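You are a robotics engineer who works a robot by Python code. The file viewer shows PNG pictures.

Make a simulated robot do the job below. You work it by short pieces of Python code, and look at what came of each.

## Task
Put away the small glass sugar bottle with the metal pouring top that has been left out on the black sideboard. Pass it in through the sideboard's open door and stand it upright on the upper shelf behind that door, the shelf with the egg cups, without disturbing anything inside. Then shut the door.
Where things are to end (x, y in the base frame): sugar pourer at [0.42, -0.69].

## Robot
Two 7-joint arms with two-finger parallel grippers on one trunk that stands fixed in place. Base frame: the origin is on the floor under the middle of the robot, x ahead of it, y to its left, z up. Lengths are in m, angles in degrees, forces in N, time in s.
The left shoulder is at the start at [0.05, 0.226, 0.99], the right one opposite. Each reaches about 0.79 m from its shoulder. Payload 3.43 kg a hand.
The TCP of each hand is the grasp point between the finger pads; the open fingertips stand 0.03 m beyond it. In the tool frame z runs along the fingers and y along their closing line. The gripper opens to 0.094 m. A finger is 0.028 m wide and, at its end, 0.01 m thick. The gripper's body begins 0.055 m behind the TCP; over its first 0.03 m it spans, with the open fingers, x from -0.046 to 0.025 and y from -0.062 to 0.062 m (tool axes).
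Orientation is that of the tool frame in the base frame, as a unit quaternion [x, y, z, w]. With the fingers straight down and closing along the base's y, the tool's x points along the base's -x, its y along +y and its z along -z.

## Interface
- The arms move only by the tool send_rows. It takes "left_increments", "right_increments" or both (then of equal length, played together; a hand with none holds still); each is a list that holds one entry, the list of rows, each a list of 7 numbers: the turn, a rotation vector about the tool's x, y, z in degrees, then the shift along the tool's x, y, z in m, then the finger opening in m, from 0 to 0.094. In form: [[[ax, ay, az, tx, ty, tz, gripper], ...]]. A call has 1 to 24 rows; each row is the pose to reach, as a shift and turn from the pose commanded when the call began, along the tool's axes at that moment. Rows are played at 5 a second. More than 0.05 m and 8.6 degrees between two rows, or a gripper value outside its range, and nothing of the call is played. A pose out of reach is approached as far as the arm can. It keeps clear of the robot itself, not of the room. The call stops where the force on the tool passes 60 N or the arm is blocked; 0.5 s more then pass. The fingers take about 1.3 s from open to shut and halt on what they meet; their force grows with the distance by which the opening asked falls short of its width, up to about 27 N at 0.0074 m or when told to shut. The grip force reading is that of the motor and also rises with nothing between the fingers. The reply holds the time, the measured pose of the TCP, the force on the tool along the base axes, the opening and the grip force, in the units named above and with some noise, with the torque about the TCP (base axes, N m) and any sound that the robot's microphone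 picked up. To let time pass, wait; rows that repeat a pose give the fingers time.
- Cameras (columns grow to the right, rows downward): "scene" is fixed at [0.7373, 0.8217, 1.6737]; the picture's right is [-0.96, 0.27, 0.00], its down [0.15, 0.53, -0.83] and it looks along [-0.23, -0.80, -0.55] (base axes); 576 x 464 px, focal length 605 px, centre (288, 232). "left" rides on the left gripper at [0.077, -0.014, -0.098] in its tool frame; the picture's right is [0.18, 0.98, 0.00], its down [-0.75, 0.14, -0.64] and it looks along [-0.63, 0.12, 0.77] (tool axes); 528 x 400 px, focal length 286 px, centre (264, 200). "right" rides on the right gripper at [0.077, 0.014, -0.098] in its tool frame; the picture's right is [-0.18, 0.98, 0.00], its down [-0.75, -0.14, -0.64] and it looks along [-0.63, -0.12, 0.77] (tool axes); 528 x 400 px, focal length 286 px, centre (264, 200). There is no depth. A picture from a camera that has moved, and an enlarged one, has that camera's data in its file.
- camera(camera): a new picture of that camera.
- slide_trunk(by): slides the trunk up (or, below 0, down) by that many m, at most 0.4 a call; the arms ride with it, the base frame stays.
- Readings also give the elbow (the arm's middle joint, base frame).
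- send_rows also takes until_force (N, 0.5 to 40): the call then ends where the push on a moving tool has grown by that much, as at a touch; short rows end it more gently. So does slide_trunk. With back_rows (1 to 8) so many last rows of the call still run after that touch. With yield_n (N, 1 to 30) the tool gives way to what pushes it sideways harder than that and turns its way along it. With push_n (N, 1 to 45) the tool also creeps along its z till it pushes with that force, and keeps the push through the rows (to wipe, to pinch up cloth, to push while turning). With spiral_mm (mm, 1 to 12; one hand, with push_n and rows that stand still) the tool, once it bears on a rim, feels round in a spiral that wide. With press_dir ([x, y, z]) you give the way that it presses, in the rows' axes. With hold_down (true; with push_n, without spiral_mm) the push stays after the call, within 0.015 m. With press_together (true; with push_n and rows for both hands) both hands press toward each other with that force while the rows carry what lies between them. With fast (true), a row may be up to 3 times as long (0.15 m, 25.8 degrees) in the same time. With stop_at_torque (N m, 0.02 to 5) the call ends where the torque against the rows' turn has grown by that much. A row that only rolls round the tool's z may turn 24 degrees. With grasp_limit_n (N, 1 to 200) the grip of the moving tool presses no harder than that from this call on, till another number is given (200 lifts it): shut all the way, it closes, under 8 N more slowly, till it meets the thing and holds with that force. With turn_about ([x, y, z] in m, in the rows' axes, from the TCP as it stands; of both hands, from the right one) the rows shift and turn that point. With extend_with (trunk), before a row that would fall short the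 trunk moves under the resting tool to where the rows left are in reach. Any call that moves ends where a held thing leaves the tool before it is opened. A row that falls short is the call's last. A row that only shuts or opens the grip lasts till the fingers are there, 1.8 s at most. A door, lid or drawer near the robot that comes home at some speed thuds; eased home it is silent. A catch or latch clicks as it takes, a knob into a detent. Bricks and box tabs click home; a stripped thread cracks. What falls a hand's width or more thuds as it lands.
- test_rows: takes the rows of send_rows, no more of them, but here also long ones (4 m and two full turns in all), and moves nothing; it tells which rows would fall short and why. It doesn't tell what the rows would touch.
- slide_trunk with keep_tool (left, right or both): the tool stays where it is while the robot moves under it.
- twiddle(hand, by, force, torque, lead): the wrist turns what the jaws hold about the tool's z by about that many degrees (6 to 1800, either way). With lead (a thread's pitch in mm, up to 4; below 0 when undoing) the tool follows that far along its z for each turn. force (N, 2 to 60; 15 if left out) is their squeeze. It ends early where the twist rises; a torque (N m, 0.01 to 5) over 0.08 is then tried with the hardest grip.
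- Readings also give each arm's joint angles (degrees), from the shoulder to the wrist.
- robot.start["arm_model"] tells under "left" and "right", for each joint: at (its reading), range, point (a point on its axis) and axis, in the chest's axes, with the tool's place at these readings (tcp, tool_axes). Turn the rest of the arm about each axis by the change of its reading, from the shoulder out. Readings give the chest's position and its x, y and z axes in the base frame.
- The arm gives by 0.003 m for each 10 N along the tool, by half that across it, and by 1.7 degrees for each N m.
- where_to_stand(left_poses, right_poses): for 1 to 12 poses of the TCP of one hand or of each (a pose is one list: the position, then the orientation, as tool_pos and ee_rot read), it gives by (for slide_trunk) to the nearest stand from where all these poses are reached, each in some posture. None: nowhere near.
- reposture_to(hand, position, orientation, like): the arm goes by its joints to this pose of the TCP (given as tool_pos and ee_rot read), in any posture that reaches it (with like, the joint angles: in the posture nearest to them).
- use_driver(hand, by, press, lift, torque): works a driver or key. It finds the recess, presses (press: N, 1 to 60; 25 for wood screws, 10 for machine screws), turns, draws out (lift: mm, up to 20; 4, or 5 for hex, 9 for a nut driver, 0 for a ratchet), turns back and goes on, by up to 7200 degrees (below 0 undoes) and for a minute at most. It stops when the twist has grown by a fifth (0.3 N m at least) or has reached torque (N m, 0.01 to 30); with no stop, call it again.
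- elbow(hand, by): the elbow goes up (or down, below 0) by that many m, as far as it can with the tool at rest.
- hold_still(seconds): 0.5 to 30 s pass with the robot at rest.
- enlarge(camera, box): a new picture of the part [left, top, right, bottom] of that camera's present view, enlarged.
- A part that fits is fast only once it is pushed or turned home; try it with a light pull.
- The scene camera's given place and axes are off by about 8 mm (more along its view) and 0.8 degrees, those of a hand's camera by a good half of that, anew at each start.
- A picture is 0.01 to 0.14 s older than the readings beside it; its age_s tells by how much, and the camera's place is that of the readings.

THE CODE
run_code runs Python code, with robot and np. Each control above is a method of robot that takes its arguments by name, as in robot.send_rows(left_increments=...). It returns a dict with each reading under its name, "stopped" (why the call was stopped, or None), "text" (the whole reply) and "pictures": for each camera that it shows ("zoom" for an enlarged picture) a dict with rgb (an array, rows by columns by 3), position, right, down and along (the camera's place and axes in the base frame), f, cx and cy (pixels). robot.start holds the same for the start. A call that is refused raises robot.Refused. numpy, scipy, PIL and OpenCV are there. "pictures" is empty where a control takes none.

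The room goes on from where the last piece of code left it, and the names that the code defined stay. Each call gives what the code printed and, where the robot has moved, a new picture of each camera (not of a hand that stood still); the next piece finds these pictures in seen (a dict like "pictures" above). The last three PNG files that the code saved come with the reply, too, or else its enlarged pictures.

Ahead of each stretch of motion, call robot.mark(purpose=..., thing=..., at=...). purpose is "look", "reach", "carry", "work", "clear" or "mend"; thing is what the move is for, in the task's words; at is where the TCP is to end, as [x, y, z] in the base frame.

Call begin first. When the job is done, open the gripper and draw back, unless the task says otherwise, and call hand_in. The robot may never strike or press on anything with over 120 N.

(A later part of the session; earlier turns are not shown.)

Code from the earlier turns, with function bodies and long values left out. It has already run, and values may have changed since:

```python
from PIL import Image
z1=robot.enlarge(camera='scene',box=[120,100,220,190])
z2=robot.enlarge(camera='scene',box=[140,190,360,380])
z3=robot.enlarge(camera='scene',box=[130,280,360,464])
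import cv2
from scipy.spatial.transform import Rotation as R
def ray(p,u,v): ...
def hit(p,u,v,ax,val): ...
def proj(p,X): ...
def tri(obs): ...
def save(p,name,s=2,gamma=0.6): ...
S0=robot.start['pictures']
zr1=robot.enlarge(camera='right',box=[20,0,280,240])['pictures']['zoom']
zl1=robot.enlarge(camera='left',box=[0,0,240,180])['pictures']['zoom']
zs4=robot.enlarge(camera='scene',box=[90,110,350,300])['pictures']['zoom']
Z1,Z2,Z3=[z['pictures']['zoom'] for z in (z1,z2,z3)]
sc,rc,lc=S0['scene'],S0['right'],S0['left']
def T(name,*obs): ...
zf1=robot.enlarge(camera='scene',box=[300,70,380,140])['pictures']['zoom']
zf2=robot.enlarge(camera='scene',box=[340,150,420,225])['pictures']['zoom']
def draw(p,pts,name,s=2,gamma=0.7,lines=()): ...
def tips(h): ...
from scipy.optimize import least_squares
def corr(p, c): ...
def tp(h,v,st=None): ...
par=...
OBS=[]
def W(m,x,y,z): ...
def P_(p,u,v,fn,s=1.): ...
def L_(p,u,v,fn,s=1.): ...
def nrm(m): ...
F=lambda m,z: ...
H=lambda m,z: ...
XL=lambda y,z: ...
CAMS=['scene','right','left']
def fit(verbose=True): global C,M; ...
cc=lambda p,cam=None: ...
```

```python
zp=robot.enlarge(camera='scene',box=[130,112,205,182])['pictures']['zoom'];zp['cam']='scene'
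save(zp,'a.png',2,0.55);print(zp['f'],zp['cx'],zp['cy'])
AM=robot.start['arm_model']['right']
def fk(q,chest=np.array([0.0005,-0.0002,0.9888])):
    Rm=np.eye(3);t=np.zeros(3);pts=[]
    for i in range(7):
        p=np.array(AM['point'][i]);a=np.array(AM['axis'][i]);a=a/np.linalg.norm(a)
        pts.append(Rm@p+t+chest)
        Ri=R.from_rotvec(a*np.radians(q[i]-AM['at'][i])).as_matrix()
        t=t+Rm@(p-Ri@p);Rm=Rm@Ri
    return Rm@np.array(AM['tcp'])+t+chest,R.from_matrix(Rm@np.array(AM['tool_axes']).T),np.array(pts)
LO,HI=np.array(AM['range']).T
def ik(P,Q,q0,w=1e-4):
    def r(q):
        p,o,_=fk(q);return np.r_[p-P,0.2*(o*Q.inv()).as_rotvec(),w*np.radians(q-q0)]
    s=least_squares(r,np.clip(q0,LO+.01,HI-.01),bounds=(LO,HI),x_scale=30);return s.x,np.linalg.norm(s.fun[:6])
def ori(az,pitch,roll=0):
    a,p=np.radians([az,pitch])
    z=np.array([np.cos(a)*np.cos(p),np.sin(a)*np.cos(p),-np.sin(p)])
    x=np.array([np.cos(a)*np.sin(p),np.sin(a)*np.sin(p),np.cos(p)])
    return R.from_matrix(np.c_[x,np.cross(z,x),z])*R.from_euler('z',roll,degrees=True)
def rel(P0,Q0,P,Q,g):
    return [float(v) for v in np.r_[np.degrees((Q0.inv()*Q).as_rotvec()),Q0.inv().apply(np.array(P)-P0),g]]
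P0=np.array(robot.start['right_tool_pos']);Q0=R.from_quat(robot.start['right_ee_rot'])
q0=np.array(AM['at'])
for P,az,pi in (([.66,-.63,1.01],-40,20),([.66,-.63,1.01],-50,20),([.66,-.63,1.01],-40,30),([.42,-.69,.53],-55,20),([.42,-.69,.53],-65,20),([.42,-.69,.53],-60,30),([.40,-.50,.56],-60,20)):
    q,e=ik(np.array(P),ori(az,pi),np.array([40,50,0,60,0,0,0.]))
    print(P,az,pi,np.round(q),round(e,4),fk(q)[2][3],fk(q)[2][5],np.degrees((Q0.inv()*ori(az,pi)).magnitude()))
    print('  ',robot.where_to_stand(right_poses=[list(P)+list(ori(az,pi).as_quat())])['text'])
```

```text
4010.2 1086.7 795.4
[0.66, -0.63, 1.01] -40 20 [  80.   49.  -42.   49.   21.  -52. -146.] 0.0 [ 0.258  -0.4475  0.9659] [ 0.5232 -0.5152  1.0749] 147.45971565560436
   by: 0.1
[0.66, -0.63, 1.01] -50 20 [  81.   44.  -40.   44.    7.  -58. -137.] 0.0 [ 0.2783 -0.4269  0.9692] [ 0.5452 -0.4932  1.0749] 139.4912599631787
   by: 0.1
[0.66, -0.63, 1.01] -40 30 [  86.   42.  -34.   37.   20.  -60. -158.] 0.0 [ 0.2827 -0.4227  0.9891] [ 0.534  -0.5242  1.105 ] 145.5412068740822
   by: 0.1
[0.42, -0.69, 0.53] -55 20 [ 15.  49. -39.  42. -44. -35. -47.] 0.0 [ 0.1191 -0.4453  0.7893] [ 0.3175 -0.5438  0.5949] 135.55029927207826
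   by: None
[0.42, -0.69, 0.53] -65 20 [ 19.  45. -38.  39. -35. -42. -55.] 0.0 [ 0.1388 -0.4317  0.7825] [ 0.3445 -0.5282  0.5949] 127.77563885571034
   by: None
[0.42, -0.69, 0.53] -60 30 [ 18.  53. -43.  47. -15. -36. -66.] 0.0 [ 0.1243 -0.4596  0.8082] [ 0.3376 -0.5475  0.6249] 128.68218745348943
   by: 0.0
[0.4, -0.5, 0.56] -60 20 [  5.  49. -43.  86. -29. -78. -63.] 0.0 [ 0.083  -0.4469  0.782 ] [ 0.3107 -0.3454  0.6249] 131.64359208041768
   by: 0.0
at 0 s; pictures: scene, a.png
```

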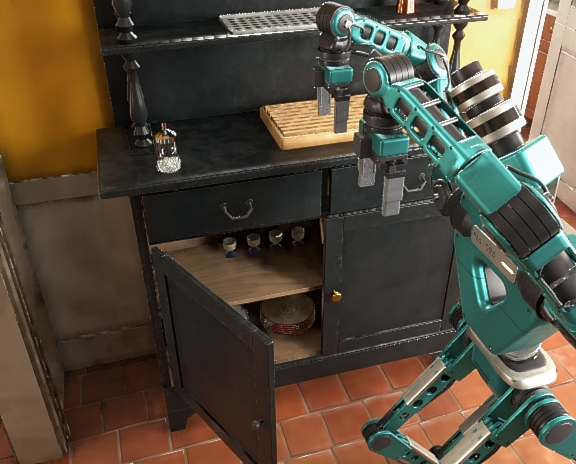

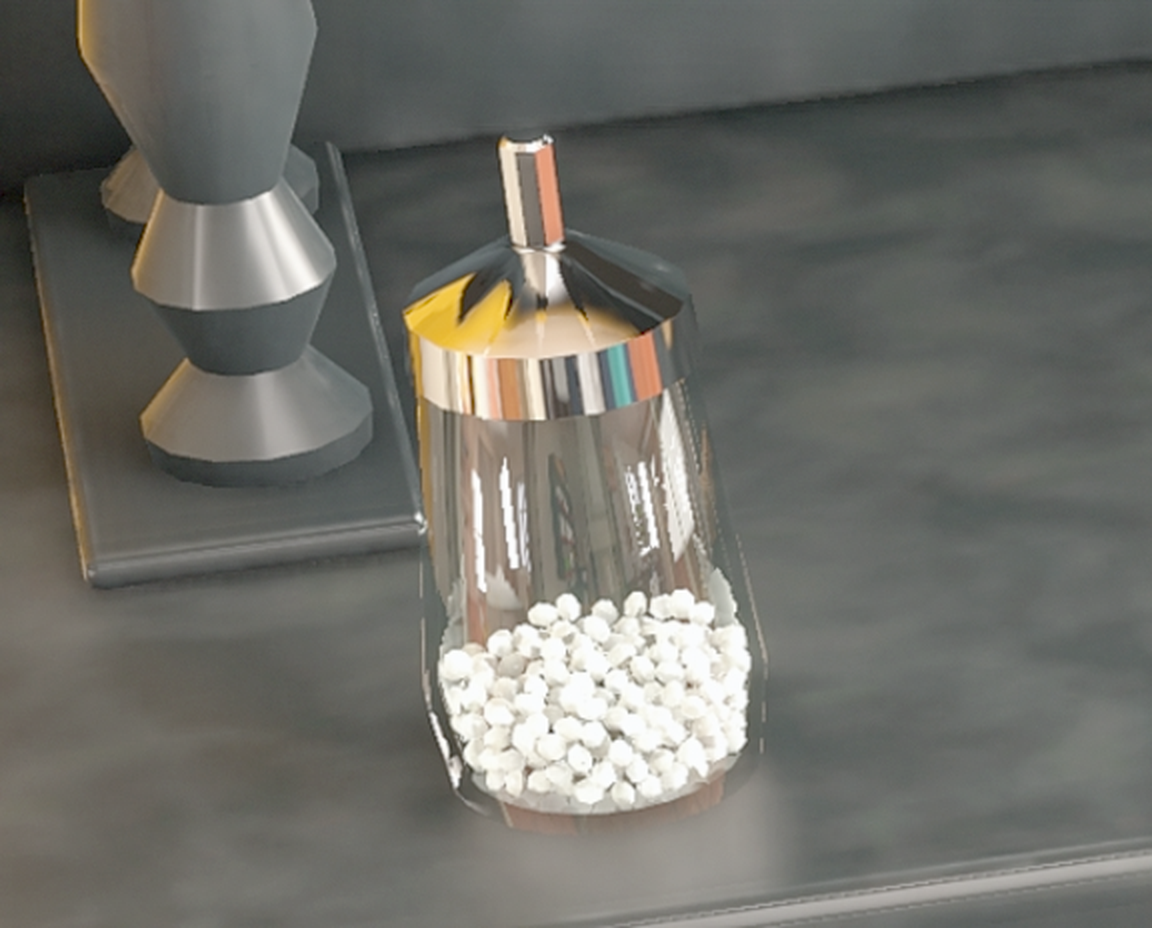

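```python
q=cc(zp)
B=hit(q,608/2,764/2,2,M['ztop']);print('base',B)
def onaxis(u,v):
    o,d=ray(q,u/2,v/2);n=B-o;n[2]=0;n/=np.linalg.norm(n);X=o+d*((B-o)@n)/(d@n);return X-B
for nm,u,v in (('spout',526,143),('cone top',538,240),('lidL',403,316),('lidR',692,293),('lidbL',414,380),('lidbR',698,352),('wideL',422,690),('wideR',767,660),('baseL',455,780),('baseR',763,750)):
    print(nm,onaxis(u,v))
print('post',hit(q,258/2,445/2,2,M['ztop']+.01),'plinth',hit(q,428/2,545/2,2,M['ztop']),hit(q,92/2,590/2,2,M['ztop']))
print('board',hit(cc(zs4),852/2,218/2,2,M['ztop']))
print('upper shelf',[hit(cc(sc),205/2,105/2,1,y) for y in(-.74,-.77)])
for P,az,pi in (([.66,-.63,1.01],-40,20),([.66,-.63,1.01],-40,25),([.66,-.63,1.01],-50,25),([.66,-.63,1.01],-40,30),([.42,-.69,.53],-55,20),([.42,-.69,.53],-55,25),([.42,-.69,.53],-60,25),([.42,-.69,.53],-60,30),([.42,-.69,.53],-70,30)):
    print(P,az,pi,robot.test_rows(right_increments=[[rel(P0,Q0,P,ori(az,pi),.094)]])['text'])
```

```text
base [ 0.6595 -0.6226  0.9463]
spout [-0.      0.      0.1311]
cone top [ 0.0001 -0.      0.1114]
lidL [ 0.0269 -0.0016  0.0987]
lidR [-0.0272  0.0016  0.0976]
lidbL [ 0.0266 -0.0015  0.0855]
lidbR [-0.027   0.0016  0.0853]
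wideL [ 0.0335 -0.0019  0.0204]
wideR [-0.0331  0.0019  0.0188]
baseL [ 0.0297 -0.0017  0.0002]
baseR [-0.0302  0.0018 -0.0007]
post [ 0.714  -0.7701  0.9563] plinth [ 0.6838 -0.7325  0.9463] [ 0.7522 -0.7318  0.9463]
board [ 0.3464 -0.6517  0.9463]
upper shelf [array([ 0.7779, -0.74  ,  1.2303]), array([ 0.7786, -0.77  ,  1.2217])]
[0.66, -0.63, 1.01] -40 20 right hand would fall short: row 1 (row 1: joint 6, 7 at its end (1 is at the shoulder); short by 0.446 m and 139.0 degrees; another posture of the arm reaches the last pose; with extend_with the robot looks for a place from which the rows are in reach)
[0.66, -0.63, 1.01] -40 25 right hand would fall short: row 1 (row 1: joint 6, 7 at its end (1 is at the shoulder); short by 0.446 m and 138.0 degrees; another posture of the arm reaches the last pose; with extend_with the robot looks for a place from which the rows are in reach)
[0.66, -0.63, 1.01] -50 25 right hand would fall short: row 1 (row 1: joint 6, 7 at its end (1 is at the shoulder); short by 0.446 m and 130.0 degrees; another posture of the arm reaches the last pose; with extend_with the robot looks for a place from which the rows are in reach)
[0.66, -0.63, 1.01] -40 30 right hand would fall short: row 1 (row 1: joint 6, 7 at its end (1 is at the shoulder); short by 0.447 m and 137.0 degrees; another posture of the arm reaches the last pose; with extend_with the robot looks for a place from which the rows are in reach)
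[0.42, -0.69, 0.53] -55 20 right hand would fall short: row 1 (row 1: joint 6, 7 at its end (1 is at the shoulder); short by 0.634 m and 117.0 degrees; another posture of the arm reaches the last pose; with extend_with the robot looks for a place from which the rows are in reach)
[0.42, -0.69, 0.53] -55 25 right hand would fall short: row 1 (row 1: joint 6, 7 at its end (1 is at the shoulder); short by 0.634 m and 116.0 degrees; another posture of the arm reaches the last pose; with extend_with the robot looks for a place from which the rows are in reach)
[0.42, -0.69, 0.53] -60 25 right hand would fall short: row 1 (row 1: joint 6, 7 at its end (1 is at the shoulder); short by 0.634 m and 112.0 degrees; another posture of the arm reaches the last pose; with extend_with the robot looks for a place from which the rows are in reach)
[0.42, -0.69, 0.53] -60 30 right hand would fall short: row 1 (row 1: joint 6, 7 at its end (1 is at the shoulder); short by 0.635 m and 111.0 degrees; another posture of the arm reaches the last pose; with extend_with the robot looks for a place from which the rows are in reach)
[0.42, -0.69, 0.53] -70 30 right hand would fall short: row 1 (row 1: joint 6, 7 at its end (1 is at the shoulder); short by 0.627 m and 102.0 degrees; another posture of the arm reaches the last pose; with extend_with the robot looks for a place from which the rows are in reach)
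at 0 s; pictures: scene
```

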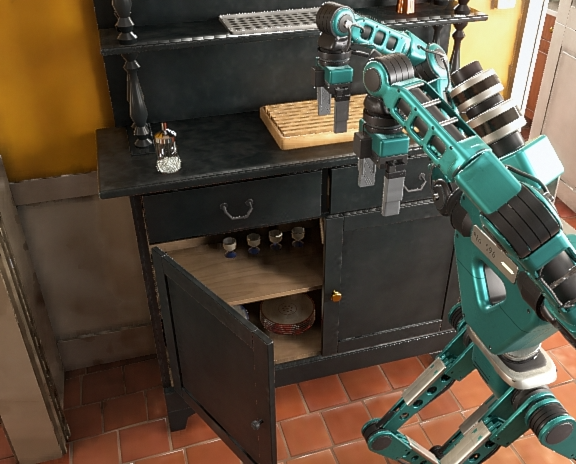

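```python
for roll in (180,):
  for pi in (25,30,35):
    for azp in (-45,-60,-75):
        wp=[([.57,-.547,1.075],-40),([.66,-.623,1.01],-40),([.66,-.623,1.04],-40),([.50,-.42,1.03],-45),([.44,-.42,.85],azp),([.40,-.48,.60],azp),([.42,-.69,.56],azp),([.42,-.69,.53],azp)]
        rows=[rel(P0,Q0,P,ori(az,pi,roll),.094) for P,az in wp]
        print(roll,pi,azp,robot.test_rows(right_increments=[rows])['text'])
Pg=np.array([.66,-.623,1.01])
for seed in ([80,49,-42,60,21,-52,-146],[50,70,-20,70,0,-40,-100],[60,50,0,70,0,-40,-150],[30,90,20,70,-30,-40,-150]):
    Q=ori(-40,30);Pp=Pg-Q.apply([0,0,.13])
    q1,e=ik(Pp,Q,np.array(seed,float));print(np.round(q1),e)
    for t in np.linspace(0,1,7):
        p,o,pts=fk(q0+(q1-q0)*t);print('   ',p,o.apply([0,0,1]),pts[3],pts[5])
```

```text
180 25 -45 right hand would fall short: row 6, 7, 8 (row 6: joint 1, 2, 5 at its end (1 is at the shoulder); short by 0.104 m and 0.0 degrees; another posture of the arm reaches the last pose; with extend_with the robot looks for a place from which the rows are in reach)
180 25 -60 right hand would fall short: row 6, 7, 8 (row 6: joint 1, 2 at its end (1 is at the shoulder); short by 0.115 m and 0.0 degrees; another posture of the arm reaches the last pose; with extend_with the robot looks for a place from which the rows are in reach)
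180 25 -75 right hand would fall short: row 6, 7, 8 (row 6: joint 1, 2 at its end (1 is at the shoulder); short by 0.132 m and 0.0 degrees; another posture of the arm reaches the last pose; with extend_with the robot looks for a place from which the rows are in reach)
180 30 -45 right hand would fall short: row 6, 7, 8 (row 6: joint 1, 2, 5 at its end (1 is at the shoulder); short by 0.089 m and 0.0 degrees; another posture of the arm reaches the last pose; with extend_with the robot looks for a place from which the rows are in reach)
180 30 -60 right hand would fall short: row 6, 7, 8 (row 6: joint 1, 2 at its end (1 is at the shoulder); short by 0.097 m and 0.0 degrees; another posture of the arm reaches the last pose; with extend_with the robot looks for a place from which the rows are in reach)
180 30 -75 right hand would fall short: row 6, 7, 8 (row 6: joint 1, 2 at its end (1 is at the shoulder); short by 0.113 m and 0.0 degrees; another posture of the arm reaches the last pose; with extend_with the robot looks for a place from which the rows are in reach)
180 35 -45 right hand would fall short: row 6, 7, 8 (row 6: joint 1, 5 at its end (1 is at the shoulder); short by 0.071 m and 0.0 degrees; another posture of the arm reaches the last pose; with extend_with the robot looks for a place from which the rows are in reach)
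180 35 -60 right hand would fall short: row 6, 7, 8 (row 6: joint 1, 2 at its end (1 is at the shoulder); short by 0.08 m and 0.0 degrees; another posture of the arm reaches the last pose; with extend_with the robot looks for a place from which the rows are in reach)
180 35 -75 right hand would fall short: row 6, 7, 8 (row 6: joint 1, 2 at its end (1 is at the shoulder); short by 0.093 m and 0.0 degrees; another posture of the arm reaches the last pose; with extend_with the robot looks for a place from which the rows are in reach)
[  82.   58.  -40.   78.   30.  -86. -143.] 4.0293097828938606e-08
    [ 0.3129 -0.3507  1.1742] [ 0.0001  0.0004 -1.    ] [ 0.0619 -0.4176  1.225 ] [ 0.3129 -0.3508  1.3642]
    [ 0.3712 -0.3768  1.2153] [ 0.5744  0.489  -0.6565] [ 0.0222 -0.4697  1.1689] [ 0.2621 -0.4697  1.34  ]
    [ 0.4032 -0.4572  1.2937] [0.8528 0.5172 0.0723] [ 0.0131 -0.5068  1.0998] [ 0.2412 -0.5555  1.2799]
    [ 0.4184 -0.5843  1.3173] [0.8231 0.07   0.5635] [ 0.037  -0.5267  1.0336] [ 0.262  -0.5976  1.2102]
    [ 0.4604 -0.6779  1.2507] [ 0.7471 -0.4567  0.4829] [ 0.0887 -0.5279  0.9856] [ 0.3185 -0.5911  1.1589]
    [ 0.531  -0.6643  1.1461] [ 0.7453 -0.6667  0.0073] [ 0.1562 -0.5105  0.9665] [ 0.3894 -0.5377  1.1446]
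    [ 0.5738 -0.5506  1.075 ] [ 0.6634 -0.5567 -0.5   ] [ 0.2241 -0.4758  0.9805] [ 0.4477 -0.4448  1.17  ]
[  78.   54.  -31.   78.   25.  -88. -147.] 9.87620552737218e-08
    [ 0.3129 -0.3507  1.1742] [ 0.0001  0.0004 -1.    ] [ 0.0619 -0.4176  1.225 ] [ 0.3129 -0.3508  1.3642]
    [ 0.3734 -0.3751  1.2168] [ 0.5802  0.49   -0.6506] [ 0.0247 -0.4711  1.1673] [ 0.2632 -0.4682  1.3404]
    [ 0.4045 -0.4547  1.2984] [0.8504 0.5185 0.0899] [ 0.0177 -0.5086  1.0967] [ 0.243  -0.5532  1.2813]
    [ 0.4162 -0.5833  1.3247] [0.8045 0.0638 0.5905] [ 0.0433 -0.5276  1.0287] [ 0.2634 -0.5955  1.2125]
    [ 0.4549 -0.6807  1.2576] [ 0.7164 -0.4775  0.5088] [ 0.0963 -0.5266  0.9783] [ 0.3188 -0.59    1.1609]
    [ 0.5261 -0.6691  1.1495] [ 0.7212 -0.6925  0.021 ] [ 0.1653 -0.5059  0.9564] [ 0.3891 -0.5375  1.1455]
    [ 0.5738 -0.5506  1.075 ] [ 0.6634 -0.5567 -0.5   ] [ 0.2351 -0.467   0.9671] [ 0.4477 -0.4448  1.17  ]
[  71.   42.   -9.   78.    9.  -92. -160.] 5.718020704038738e-08
    [ 0.3129 -0.3507  1.1742] [ 0.0001  0.0004 -1.    ] [ 0.0619 -0.4176  1.225 ] [ 0.3129 -0.3508  1.3642]
    [ 0.3769 -0.3751  1.2218] [ 0.6048  0.4913 -0.6267] [ 0.0297 -0.4769  1.1598] [ 0.262  -0.4685  1.3409]
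    [ 0.402  -0.4563  1.3114] [0.8435 0.5135 0.1575] [ 0.0293 -0.5153  1.0808] [ 0.2417 -0.5539  1.2814]
    [ 0.4013 -0.5908  1.341 ] [0.7317 0.0309 0.6809] [ 0.0629 -0.5296  1.0052] [ 0.2623 -0.5967  1.2116]
    [ 0.4319 -0.6962  1.2692] [ 0.5993 -0.5506  0.5811] [ 0.1241 -0.5186  0.9492] [ 0.318  -0.5916  1.1587]
    [ 0.5092 -0.6858  1.1526] [ 0.6325 -0.7729  0.0509] [ 0.1998 -0.4831  0.924 ] [ 0.3891 -0.5389  1.1429]
    [ 0.5738 -0.5506  1.075 ] [ 0.6634 -0.5567 -0.5   ] [ 0.2729 -0.4263  0.9335] [ 0.4477 -0.4448  1.17  ]
[  70.   37.   -2.   78.    2.  -93. -165.] 8.553307940444121e-08
    [ 0.3129 -0.3507  1.1742] [ 0.0001  0.0004 -1.    ] [ 0.0619 -0.4176  1.225 ] [ 0.3129 -0.3508  1.3642]
    [ 0.3769 -0.3766  1.224 ] [ 0.6153  0.4908 -0.6168] [ 0.0307 -0.4793  1.1564] [ 0.26   -0.4698  1.3412]
    [ 0.3985 -0.4595  1.3158] [0.8404 0.5093 0.1851] [ 0.0329 -0.5178  1.0734] [ 0.2388 -0.5563  1.2806]
    [ 0.3925 -0.5964  1.3452] [0.699 0.016 0.715] [ 0.0703 -0.5296  0.9946] [ 0.2597 -0.5995  1.2093]
    [ 0.4206 -0.704   1.2706] [ 0.5475 -0.579   0.6042] [ 0.1357 -0.5136  0.9375] [ 0.3166 -0.594   1.1558]
    [ 0.5017 -0.6928  1.1515] [ 0.594  -0.8025  0.0572] [ 0.2142 -0.4712  0.9135] [ 0.3888 -0.5403  1.1406]
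    [ 0.5738 -0.5506  1.075 ] [ 0.6634 -0.5567 -0.5   ] [ 0.2874 -0.4063  0.9257] [ 0.4477 -0.4448  1.17  ]
at 0 s; pictures: scene
```

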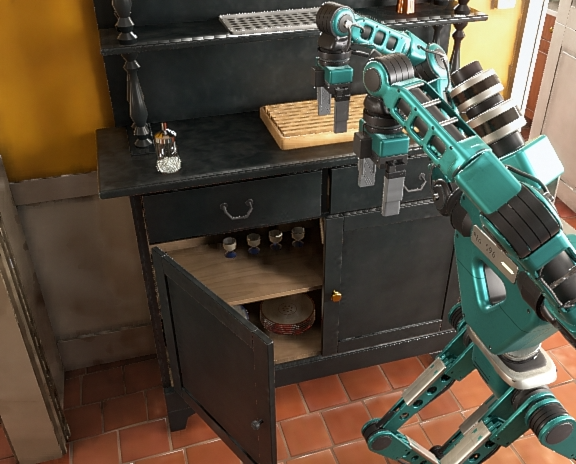

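```python
CH0=np.array([0.0005,-0.0002,0.9888])
def ikc(P,Q,q0_,dz,w=1e-4): return ik(np.array(P)-[0,0,dz],Q,np.array(q0_,float),w)
def boxd(p,lo,hi): return np.linalg.norm(np.maximum(np.maximum(np.array(lo)-p,p-np.array(hi)),0))
BOX=dict(top=([-.37,-1,.915],[.84,-.552,.946]),drawers=([-.3,-1,.742],[.78,-.577,.915]),hutch=([-.3,-1,1.2],[.79,-.72,1.26]),
 board=([-.12,-.95,.946],[.35,-.65,.99]),rdoor=([-.3,-.61,.18],[.24,-.583,.742]),h1=([.45,-.58,.79],[.54,-.548,.85]),h2=([-.07,-.58,.79],[.03,-.548,.85]),shelf=([-.27,-1,.45],[.74,-.618,.467]))
def segd(p,a,b):
    t=np.clip((p-a)@(b-a)/((b-a)@(b-a)),0,1);return np.linalg.norm(p-a-t*(b-a))
def clear(q,dz):
    p,o,pts=fk(q,CH0+[0,0,dz])
    arm=[pts[1]+(pts[3]-pts[1])*t for t in(.6,.8,1)]+[pts[3]+(pts[5]-pts[3])*t for t in np.linspace(.1,1,10)]
    hand=[p+o.apply([0,y,.03]) for y in(-.057,.057)]+[p+o.apply([.077,.014,-.098])]
    return min((boxd(a,*b),k) for a in arm for k,b in BOX.items()),min((boxd(a,*b),k) for a in hand for k,b in BOX.items())
out=[]
dz=.1
for P in ([.56,-.45,1.15],[.58,-.48,1.12],[.6,-.45,1.2],[.56,-.5,1.2],[.58,-.5,1.27],[.6,-.42,1.12],[.55,-.45,1.27]):
  for az in (-20,-35):
    for pi in (15,30):
      for seed in ([60,35,0,78,0,-90,20],[75,55,-35,78,25,-85,35],[70,20,20,78,-15,-90,10]):
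        q1,e=ikc(P,ori(az,pi,180),seed,dz)
        if e>1e-3: continue
        a=P0+[0,0,dz];dev=0;ca=(9,);ch=(9,);ym=0;L=0;pp=a
        for t in np.linspace(0,1,21):
            qq=q0+(q1-q0)*t;p=fk(qq,CH0+[0,0,dz])[0];dev=max(dev,segd(p,a,np.array(P)));c=clear(qq,dz);ca=min(ca,c[0]);ch=min(ch,c[1]);ym=min(ym,p[1]);L+=np.linalg.norm(p-pp);pp=p
        print(P,az,pi,np.round(q1).astype(int),'dev %.3f L %.2f arm %.3f %s hand %.3f %s'%(dev,L,*ca,*ch))
```

```text
129 hutch
[0.56, -0.45, 1.15] -35 15 [ 53  15  11 105 -16 -86   6] dev 0.219 L 0.64 arm 0.069 top hand 0.101 hutch
[0.56, -0.45, 1.15] -35 30 [  62   31   -4   97    1 -103   20] dev 0.261 L 0.74 arm 0.080 top hand 0.067 hutch
[0.56, -0.45, 1.15] -35 30 [ 73  54 -34  97  28 -97  44] dev 0.236 L 0.67 arm 0.111 top hand 0.091 hutch
[0.56, -0.45, 1.15] -35 30 [  63   15   10   97  -16 -101    3] dev 0.279 L 0.78 arm 0.075 top hand 0.041 hutch
[0.58, -0.48, 1.12] -20 15 [ 45  35   8 101  16 -75  10] dev 0.218 L 0.68 arm 0.068 top hand 0.090 hutch
[0.58, -0.48, 1.12] -20 15 [ 55  68 -31 101  31 -60  45] dev 0.168 L 0.55 arm 0.100 top hand 0.116 hutch
[0.58, -0.48, 1.12] -20 15 [ 50  18  21 101   6 -78  -8] dev 0.251 L 0.76 arm 0.067 top hand 0.064 hutch
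[0.58, -0.48, 1.12] -20 30 [ 56  35   5  92  18 -92   7] dev 0.274 L 0.80 arm 0.077 top hand 0.050 hutch
[0.58, -0.48, 1.12] -20 30 [ 65  61 -29  92  42 -78  32] dev 0.232 L 0.69 arm 0.107 top hand 0.075 hutch
[0.58, -0.48, 1.12] -20 30 [ 60  19  19  92   1 -94  -9] dev 0.305 L 0.88 arm 0.073 top hand 0.012 hutch
[0.58, -0.48, 1.12] -35 15 [ 48  33   0 100  -3 -80  24] dev 0.204 L 0.63 arm 0.070 top hand 0.098 hutch
[0.58, -0.48, 1.12] -35 15 [ 60  60 -34 100  15 -77  53] dev 0.177 L 0.56 arm 0.098 top hand 0.109 hutch
[0.58, -0.48, 1.12] -35 15 [ 50  16  14 100 -14 -78   6] dev 0.225 L 0.67 arm 0.068 top hand 0.078 hutch
[0.58, -0.48, 1.12] -35 30 [ 58  32  -2  92   2 -95  19] dev 0.263 L 0.76 arm 0.078 top hand 0.047 hutch
[0.58, -0.48, 1.12] -35 30 [ 69  56 -34  92  28 -88  44] dev 0.233 L 0.68 arm 0.107 top hand 0.071 hutch
[0.58, -0.48, 1.12] -35 30 [ 60  17  13  92 -14 -93   3] dev 0.285 L 0.81 arm 0.073 top hand 0.021 hutch
[0.6, -0.45, 1.2] -20 15 [ 63  32  -1  93  12 -82  10] dev 0.246 L 0.71 arm 0.082 top hand 0.076 hutch
[0.6, -0.45, 1.2] -20 15 [ 72  55 -31  93  31 -73  34] dev 0.209 L 0.61 arm 0.112 top hand 0.091 hutch
[0.6, -0.45, 1.2] -20 15 [ 65  17  14  93  -1 -84  -6] dev 0.275 L 0.78 arm 0.077 top hand 0.056 hutch
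[0.6, -0.45, 1.2] -20 30 [ 74  30  -3  82  13 -97   7] dev 0.308 L 0.85 arm 0.092 top hand 0.033 hutch
[0.6, -0.45, 1.2] -20 30 [ 82  49 -32  82  37 -88  26] dev 0.273 L 0.76 arm 0.119 top hand 0.050 hutch
[0.6, -0.45, 1.2] -20 30 [ 75  17  13  82  -5 -98  -7] dev 0.334 L 0.92 arm 0.086 top hand 0.000 hutch
[0.6, -0.45, 1.2] -35 15 [ 65  29  -8  91  -5 -87  21] dev 0.233 L 0.67 arm 0.083 top hand 0.083 hutch
[0.6, -0.45, 1.2] -35 15 [ 76  50 -37  91  15 -85  44] dev 0.210 L 0.61 arm 0.110 top hand 0.089 hutch
[0.6, -0.45, 1.2] -35 15 [ 65  15   7  91 -18 -84   7] dev 0.251 L 0.71 arm 0.077 top hand 0.064 hutch
[0.6, -0.45, 1.2] -35 30 [ 75  27  -8  81  -2 -99  17] dev 0.297 L 0.82 arm 0.093 top hand 0.031 hutch
[0.6, -0.45, 1.2] -35 30 [ 85  45 -37  81  24 -95  37] dev 0.269 L 0.75 arm 0.117 top hand 0.048 hutch
[0.6, -0.45, 1.2] -35 30 [ 75  14   8  81 -19 -97   4] dev 0.316 L 0.86 arm 0.084 top hand 0.006 hutch
[0.56, -0.5, 1.2] -20 15 [ 59  38   7  96  19 -84   5] dev 0.247 L 0.73 arm 0.081 top hand 0.074 hutch
[0.56, -0.5, 1.2] -20 15 [ 66  66 -26  96  39 -69  32] dev 0.200 L 0.60 arm 0.117 top hand 0.097 hutch
[0.56, -0.5, 1.2] -20 15 [ 63  22  21  96   6 -88 -11] dev 0.280 L 0.81 arm 0.077 top hand 0.051 hutch
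[0.56, -0.5, 1.2] -20 30 [ 71  35   4  86  16 -99   1] dev 0.306 L 0.87 arm 0.094 top hand 0.031 hutch
[0.56, -0.5, 1.2] -20 30 [ 78  58 -28  86  44 -87  22] dev 0.263 L 0.75 arm 0.124 top hand 0.057 hutch
[0.56, -0.5, 1.2] -20 30 [  74   23   17   86    0 -101  -12] dev 0.333 L 0.94 arm 0.087 top hand 0.011 hutch
[0.56, -0.5, 1.2] -35 15 [ 61  36   0  96   2 -87  17] dev 0.225 L 0.67 arm 0.082 top hand 0.084 hutch
[0.56, -0.5, 1.2] -35 15 [ 71  60 -32  96  22 -82  42] dev 0.196 L 0.59 arm 0.116 top hand 0.093 hutch
[0.56, -0.5, 1.2] -35 15 [ 64  17  16  96 -14 -85  -2] dev 0.253 L 0.73 arm 0.076 top hand 0.056 hutch
[0.56, -0.5, 1.2] -35 30 [  72   34   -3   86    4 -101   13] dev 0.285 L 0.81 arm 0.094 top hand 0.030 hutch
[0.56, -0.5, 1.2] -35 30 [ 81  54 -33  86  30 -95  34] dev 0.253 L 0.72 arm 0.123 top hand 0.053 hutch
[0.56, -0.5, 1.2] -35 30 [  73   20   12   86  -14 -100   -1] dev 0.308 L 0.86 arm 0.085 top hand 0.018 hutch
[0.58, -0.5, 1.27] -20 15 [ 76  35   1  83  16 -85   2] dev 0.280 L 0.80 arm 0.100 top hand 0.044 hutch
[0.58, -0.5, 1.27] -20 15 [ 83  55 -29  83  37 -76  21] dev 0.239 L 0.70 arm 0.127 top hand 0.060 hutch
[0.58, -0.5, 1.27] -20 15 [ 78  22  15  83   2 -87 -12] dev 0.312 L 0.88 arm 0.092 top hand 0.031 hutch
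[0.58, -0.5, 1.27] -20 30 [ 88  33  -3  69  13 -98  -1] dev 0.340 L 0.95 arm 0.100 hutch hand 0.012 hutch
[0.58, -0.5, 1.27] -20 30 [ 94  48 -31  69  38 -91  14] dev 0.301 L 0.85 arm 0.106 hutch hand 0.023 hutch
[0.58, -0.5, 1.27] -20 30 [ 89  22  13  69  -5 -98 -13] dev 0.370 L 1.02 arm 0.090 hutch hand 0.000 hutch
[0.58, -0.5, 1.27] -35 15 [ 77  33  -6  83   0 -87  13] dev 0.254 L 0.73 arm 0.099 top hand 0.058 hutch
[0.58, -0.5, 1.27] -35 15 [ 86  51 -35  83  20 -84  33] dev 0.223 L 0.66 arm 0.126 top hand 0.062 hutch
[0.58, -0.5, 1.27] -35 15 [ 78  20   9  83 -14 -86   0] dev 0.278 L 0.79 arm 0.090 top hand 0.046 hutch
[0.58, -0.5, 1.27] -35 30 [ 89  30  -8  69   0 -99  10] dev 0.318 L 0.89 arm 0.102 hutch hand 0.013 hutch
[0.58, -0.5, 1.27] -35 30 [ 96  45 -36  69  25 -95  26] dev 0.283 L 0.81 arm 0.105 hutch hand 0.019 hutch
[0.58, -0.5, 1.27] -35 30 [ 89  19   8  69 -18 -97  -1] dev 0.343 L 0.94 arm 0.092 hutch hand 0.000 hutch
[0.6, -0.42, 1.12] -20 15 [ 48  31  -1 102   9 -77  17] dev 0.208 L 0.63 arm 0.069 top hand 0.113 hutch
[0.6, -0.42, 1.12] -20 15 [ 59  58 -33 102  23 -69  46] dev 0.175 L 0.55 arm 0.094 top hand 0.129 hutch
[0.6, -0.42, 1.12] -20 15 [ 50  14  13 102  -2 -78  -1] dev 0.234 L 0.70 arm 0.066 top hand 0.096 hutch
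[0.6, -0.42, 1.12] -20 30 [ 58  29  -2  94  12 -93  13] dev 0.269 L 0.77 arm 0.076 top hand 0.072 hutch
[0.6, -0.42, 1.12] -20 30 [ 68  53 -33  94  35 -83  37] dev 0.235 L 0.68 arm 0.103 top hand 0.088 hutch
[0.6, -0.42, 1.12] -20 30 [ 60  13  13  94  -4 -95  -3] dev 0.293 L 0.83 arm 0.072 top hand 0.032 hutch
[0.6, -0.42, 1.12] -35 15 [ 52  28  -8 100 -10 -84  29] dev 0.205 L 0.61 arm 0.071 top hand 0.114 hutch
[0.6, -0.42, 1.12] -35 15 [ 64  51 -39  99   9 -84  54] dev 0.189 L 0.57 arm 0.095 top hand 0.115 hutch
[0.6, -0.42, 1.12] -35 15 [ 52  12   6 100 -21 -80  12] dev 0.218 L 0.64 arm 0.066 top hand 0.102 hutch
[0.6, -0.42, 1.12] -35 30 [ 61  26  -8  92  -3 -98  24] dev 0.265 L 0.75 arm 0.078 top hand 0.064 hutch
[0.6, -0.42, 1.12] -35 30 [ 72  47 -38  92  22 -94  47] dev 0.243 L 0.69 arm 0.102 top hand 0.080 hutch
[0.6, -0.42, 1.12] -35 30 [ 61  11   7  92 -20 -95   9] dev 0.281 L 0.78 arm 0.071 top hand 0.038 hutch
[0.55, -0.45, 1.27] -20 15 [ 73  34  -1  96  14 -95   8] dev 0.257 L 0.73 arm 0.095 top hand 0.092 hutch
[0.55, -0.45, 1.27] -20 15 [ 81  56 -29  96  36 -84  29] dev 0.222 L 0.64 arm 0.126 top hand 0.108 hutch
[0.55, -0.45, 1.27] -20 15 [ 75  19  13  96  -1 -96  -8] dev 0.284 L 0.80 arm 0.087 top hand 0.077 hutch
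[0.55, -0.45, 1.27] -20 30 [  84   31   -3   83   13 -107    4] dev 0.317 L 0.88 arm 0.106 top hand 0.052 hutch
[0.55, -0.45, 1.27] -20 30 [ 92  49 -31  83  39 -99  23] dev 0.281 L 0.78 arm 0.131 top hand 0.063 hutch
[0.55, -0.45, 1.27] -20 30 [  85   18   11   83   -6 -108   -9] dev 0.342 L 0.94 arm 0.097 top hand 0.034 hutch
[0.55, -0.45, 1.27] -35 15 [ 75  31  -8  95  -2 -98  16] dev 0.238 L 0.68 arm 0.095 top hand 0.096 hutch
[0.55, -0.45, 1.27] -35 15 [ 85  51 -35  95  20 -94  38] dev 0.214 L 0.62 arm 0.124 top hand 0.100 hutch
[0.55, -0.45, 1.27] -35 15 [ 75  17   6  95 -17 -95   1] dev 0.256 L 0.72 arm 0.086 top hand 0.083 hutch
[0.55, -0.45, 1.27] -35 30 [  85   28   -9   83   -1 -109   13] dev 0.301 L 0.83 arm 0.104 top hand 0.047 hutch
[0.55, -0.45, 1.27] -35 30 [  94   45  -36   83   26 -105   32] dev 0.272 L 0.76 arm 0.129 top hand 0.061 hutch
[0.55, -0.45, 1.27] -35 30 [  85   16    6   83  -19 -107    0] dev 0.321 L 0.87 arm 0.095 top hand 0.033 hutch
at 0 s; pictures: none, as the robot has not moved
```

```python
Pa=np.array([.57,-.485,1.105]);Qa=ori(-38,15,180)
qa,e=ikc(Pa,Qa,[56,53,-27,100,10,-78,50],.1);print(np.round(qa,1),e)
a=P0+[0,0,.1]
chk=[(segd(fk(q0+(qa-q0)*t,CH0+[0,0,.1])[0],a,Pa),clear(q0+(qa-q0)*t,.1)) for t in np.linspace(0,1,31)]
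dev=max(c[0] for c in chk);ca=min(c[1][0] for c in chk);ch=min(c[1][1] for c in chk);print(dev,ca,ch)
def show(r):
    global ST
    ST=r
    for k in ('stopped','clock','right_tool_pos','right_ee_rot','right_force','right_ft_torque','right_grip_width','right_gripper_force','right_joint angles','right_elbow','chest position'): print(k,r.get(k))
    print([l for l in r['text'].split('\n') if not l.startswith(('left_','right_','chest','clock'))])
if dev<.195 and ca[0]>.08 and ch[0]>.08:
    robot.mark(purpose='reach',thing='sugar pourer',at=[.66,-.623,1.014])
    r=robot.slide_trunk(by=.1);show(r)
    if not r['stopped']:
        r=robot.reposture_to(hand='right',position=Pa.tolist(),orientation=Qa.as_quat().tolist(),like=qa.tolist());show(r)
```

```text
[ 51.6  56.  -24.3 101.9   9.3 -80.2  50.4] 1.0509908286766915e-08
0.17845932822459437 (np.float64(0.08305456112718611), 'top') (np.float64(0.11471915432430013), 'hutch')
stopped None
clock 1.7
right_tool_pos [0.3111, -0.3517, 1.2739]
right_ee_rot [0.0, 1.0, 0.001, 0.0]
right_force [-0.4, 0.5, 0.7]
right_ft_torque [-0.01, 0.02, 0.0]
right_grip_width 0.094
right_gripper_force 0.1
right_joint angles [1.6, 139.1, 28.2, 82.9, -38.4, 115.0, -162.4]
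right_elbow [0.0619, -0.4171, 1.3243]
chest position [0.0005, 0.0003, 1.0883]
['trunk travel left (down, up): [-0.117, 0.15]']
stopped None
clock 6.9
right_tool_pos [0.5714, -0.4854, 1.1048]
right_ee_rot [0.257, 0.749, -0.2, 0.577]
right_force [-0.4, -0.5, 0.6]
right_ft_torque [-0.01, -0.01, 0.0]
right_grip_width 0.094
right_gripper_force 0.1
right_joint angles [101.6, 70.8, -92.4, 101.8, 23.8, -72.3, 76.7]
right_elbow [0.1678, -0.5082, 1.1152]
chest position [0.0004, 0.0004, 1.0886]
['trunk travel left (down, up): [-0.117, 0.15]']
at 7 s; pictures: scene, right, left
```

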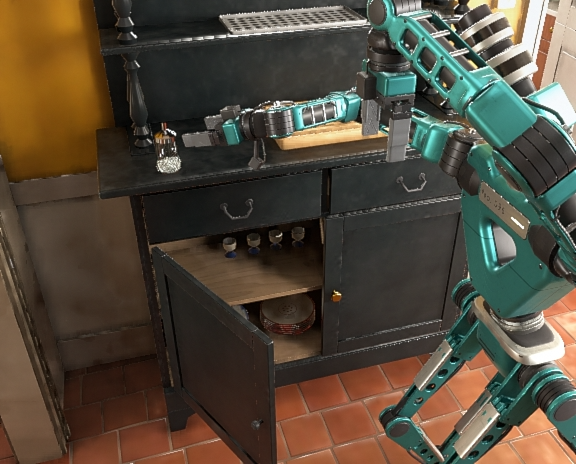

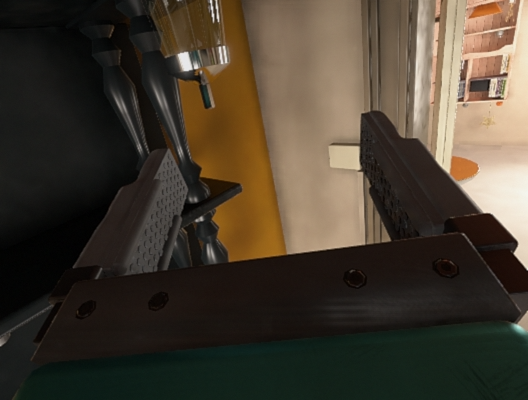

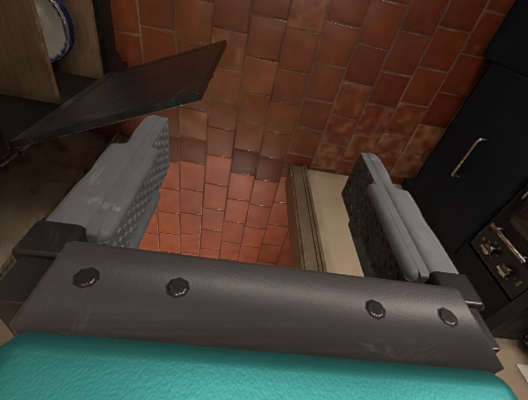

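```python
S1=dict(seen);ST1=ST
for k in S1: S1[k]['cam']=k
def enl(cam,box):
    p=robot.enlarge(camera=cam,box=box)['pictures']['zoom'];p['cam']=cam;return p
zr2=enl('right',[130,0,280,120]);zs5=enl('scene',[170,85,300,185])
draw(cc(zr2),[B+[0,0,h] for h in(.085,.098,.111,.131)],'a.png')
draw(cc(zs5),[tp('right',[x,y,.03],ST) for x in(-.014,.014) for y in(-.057,-.047,.047,.057)]+[tp('right',[.077,.014,-.098],ST)],'b.png',gamma=.55)
save(S1['right'],'c.png',2,.5)
```

```text
at 7 s; pictures: a.png, b.png, c.png
```

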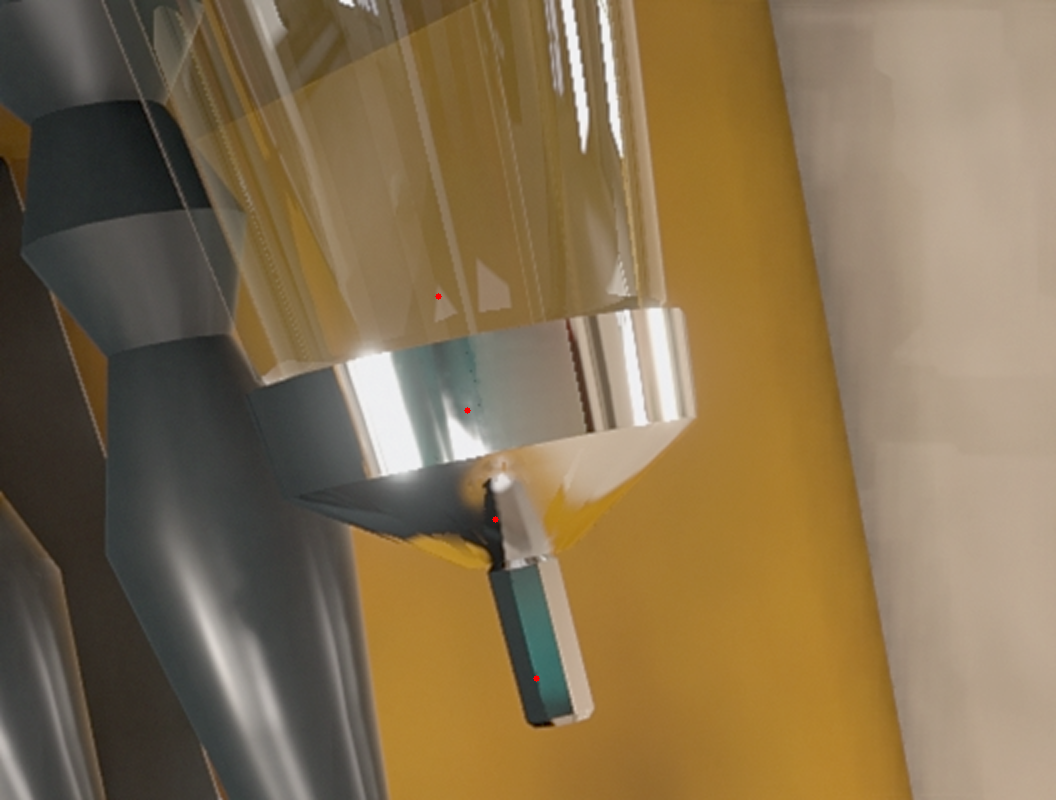

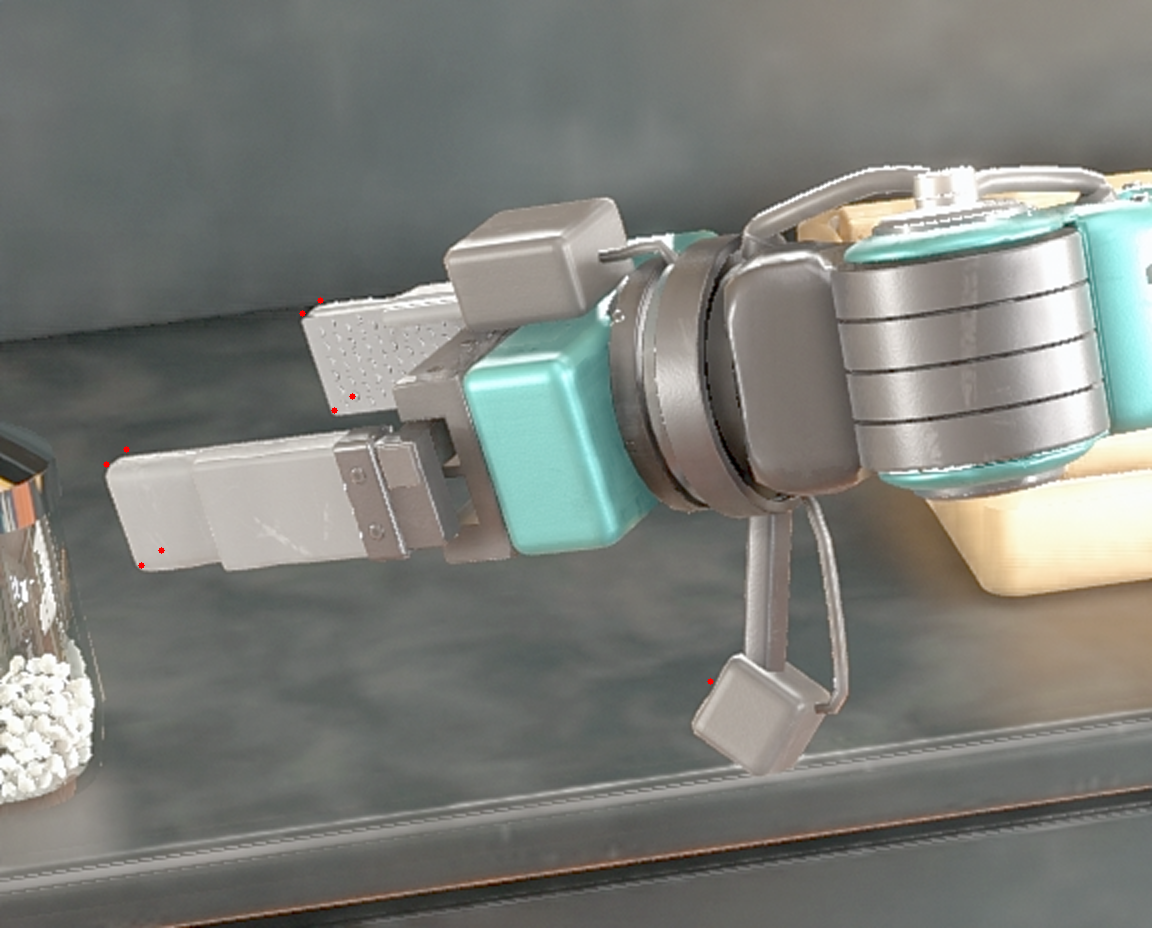

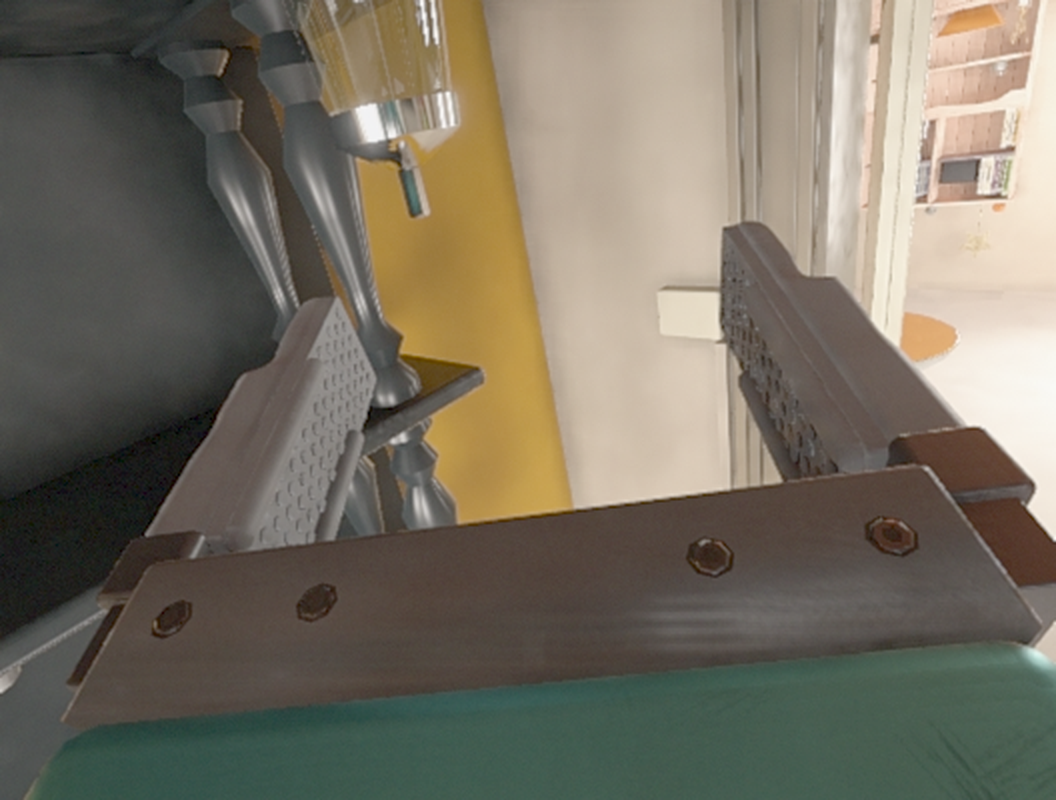

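```python
par.update(px=.66,py=-.62,h1=.085,h2=.098,h3=.131)
PB=lambda h:(lambda m:np.array([m['px'],m['py'],m['ztop']+(m[h] if h else 0)]))
P_(zp,608/2,764/2,PB(None),3);P_(zp,526/2,143/2,PB('h3'),1.5);P_(zp,547.5/2,304.5/2,PB('h2'),2);P_(zp,556/2,366/2,PB('h1'),2)
P_(zr2,561/2,718/2,PB('h3'),3);P_(zr2,492/2,453/2,PB('h2'),4);P_(zr2,465/2,349/2,PB('h1'),4)
P_(zs5,320/2,367/2,lambda m:tp('right',[0,-.047,.03],ST1),3);P_(zs5,124/2,519/2,lambda m:tp('right',[0,.057,.03],ST1),3)
fit()
Pc=np.array(ST['right_tool_pos']);Qc=R.from_quat(ST['right_ee_rot'])
PIT=28
G=np.array([M['px'],M['py'],M['ztop']+.066])
for pit in (25,30):
  wp=[(G-ori(-48,pit,180).apply([0,0,.08]),-48),(G,-48),(G+[0,0,.03],-48),([.55,-.45,1.03],-50),([.52,-.44,.9],-55),([.44,-.47,.68],-65),([.42,-.69,.66],-65),([.42,-.69,.63],-65)]
  print(robot.test_rows(right_increments=[[rel(Pc,Qc,P,ori(az,pit,180),.094) for P,az in wp]])['text'])
```

```text
cost 21.503268834886622 152
{'scene': array([ 0.0045, -0.0009,  0.0136, -0.0069, -0.0004, -0.0014]), 'right': array([-0.0048,  0.0033,  0.0075,  0.    , -0.0008,  0.0022]), 'left': array([ 0.0023, -0.0049, -0.0067,  0.0014, -0.0024,  0.0023])}
{'yaw': (-0.0021, 0.0045), 'ztop': (0.9509, 0.0016), 'yedge': (-0.5528, 0.0024), 'zd1': (0.7426, 0.0023), 'zd0': (0.1909, 0.0063), 'hx': (0.7218, 0.0019), 'hy': (-0.5863, 0.003), 'fx': (0.5141, 0.0014), 'fy': (-0.1369, 0.0014), 'th': (0.0163, 0.0011), 'zs': (0.4717, 0.0054), 'ys': (-0.6162, 0.0043), 'xs': (0.7384, 0.0039), 'zb': (0.2067, 0.0087), 'yb': (-0.592, 0.0055), 'ydr': (-0.5781, 0.0031), 'xdr': (0.2544, 0.0013), 'zdr0': (0.7595, 0.0033), 'zdr1': (0.9066, 0.0028), 'xdl': (0.7398, 0.0019), 'xtop': (0.83, 1.0), 'bx': (0.34, 1.0), 'by': (-0.65, 1.0), 'yrd': (-0.5864, 0.0049), 'xrd': (0.2375, 0.0029), 'px': (0.6585, 0.0009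), 'py': (-0.6176, 0.0016), 'h1': (0.0858, 0.0014), 'h2': (0.0981, 0.0014), 'h3': (0.1309, 0.0014)}
l left 22.0 2.0 [-1.8111]
l scene 60.0 409.0 [-1.5964]
every row is in reach
every row is in reach
at 7 s; pictures: scene
```

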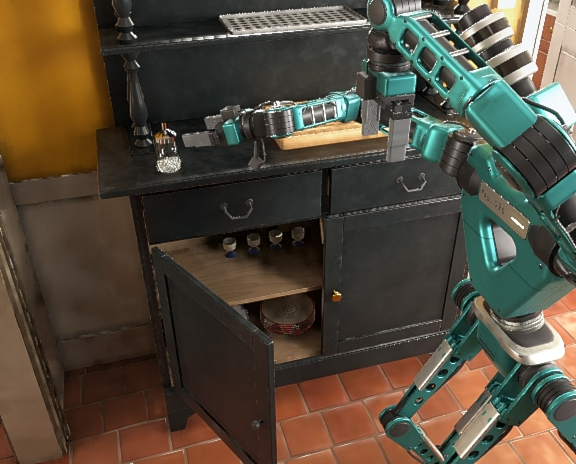

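```python
from scipy.interpolate import PchipInterpolator
CMD=[Pa.copy(),Qa]
def path(wps,step=.03,astep=6.,ease=True):
    # wps rows: x,y,z,az,pitch,roll,grip
    w=np.array(wps,float)
    d=np.maximum(np.linalg.norm(np.diff(w[:,:3],axis=0),axis=1)/step,[np.degrees((ori(*a[3:6]).inv()*ori(*b[3:6])).magnitude())/astep for a,b in zip(w[:-1],w[1:])])
    s=np.r_[0,np.cumsum(np.maximum(d,1e-3))];f=PchipInterpolator(s,w)
    n=int(np.ceil(s[-1]))+(2 if ease else 0)
    v=np.ones(n)
    if ease and n>=4: v[0]=v[-1]=.35;v[1]=v[-2]=.75
    return f(np.cumsum(v)/v.sum()*s[-1])
def rows_of(pts): return [rel(CMD[0],CMD[1],p[:3],ori(*p[3:6]),float(np.clip(p[6],0,.094))) for p in pts]
def play(pts,**kw):
    r=robot.send_rows(right_increments=[rows_of(pts)],**kw)
    if r['stopped']: CMD[:]=[np.array(r['right_tool_pos']),R.from_quat(r['right_ee_rot'])]
    else: CMD[:]=[np.array(pts[-1][:3]),ori(*pts[-1][3:6])]
    show(r);print('aim',np.array(pts[-1]),'rot err',np.degrees((ori(*pts[-1][3:6]).inv()*R.from_quat(r['right_ee_rot'])).as_rotvec()));return r
PIT=27;AZ=-50
Qg=ori(AZ,PIT,180);Pp=G-Qg.apply([0,0,.075])
r=play(path([[*Pa,-38,15,180,.094],[*Pp,AZ,PIT,180,.094]],step=.025,astep=5))
```

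```text
stopped None
clock 8.9
right_tool_pos [0.6157, -0.5659, 1.0506]
right_ee_rot [0.358, 0.773, -0.222, 0.474]
right_force [0.4, 0.0, -0.1]
right_ft_torque [-0.02, -0.02, 0.0]
right_grip_width 0.094
right_gripper_force 0.0
right_joint angles [96.5, 60.4, -91.1, 72.9, 33.4, -68.4, 71.5]
right_elbow [0.2168, -0.481, 1.1062]
chest position [0.0003, 0.0004, 1.0887]
["right joints allow a turn about the tool's z of: [110.0, -260.0]", 'trunk travel left (down, up): [-0.117, 0.15]']
aim [  0.6156  -0.5664   1.051  -50.      27.     180.       0.094 ] rot err [-0.0474 -0.1351 -0.2702]
at 9 s; pictures: scene, right
```

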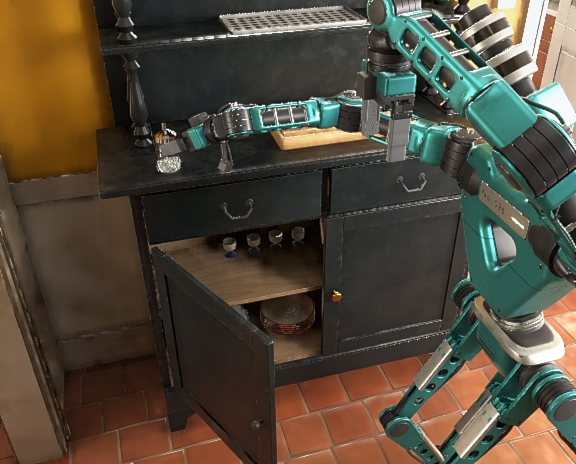

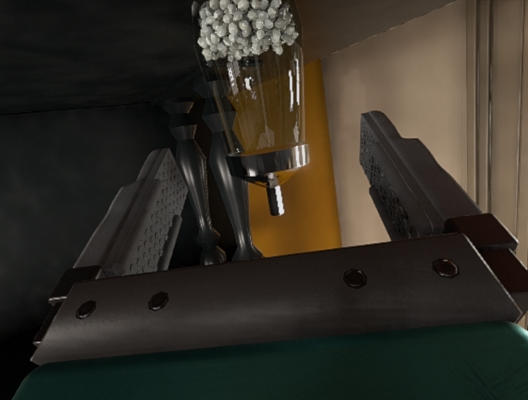

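```python
zr3=enl('right',[150,0,390,230])
B=np.array([M['px'],M['py'],M['ztop']])
def ring(h,r_,B=B): return [B+[r_*np.cos(a),r_*np.sin(a),h] for a in np.linspace(0,2*np.pi,24)]
draw(cc(zr3),[B+[0,0,.131]]+ring(.098,.027)+ring(.0858,.027)+ring(.02,.0333),'a.png',gamma=.5)
```

```text
at 9 s; pictures: a.png
```

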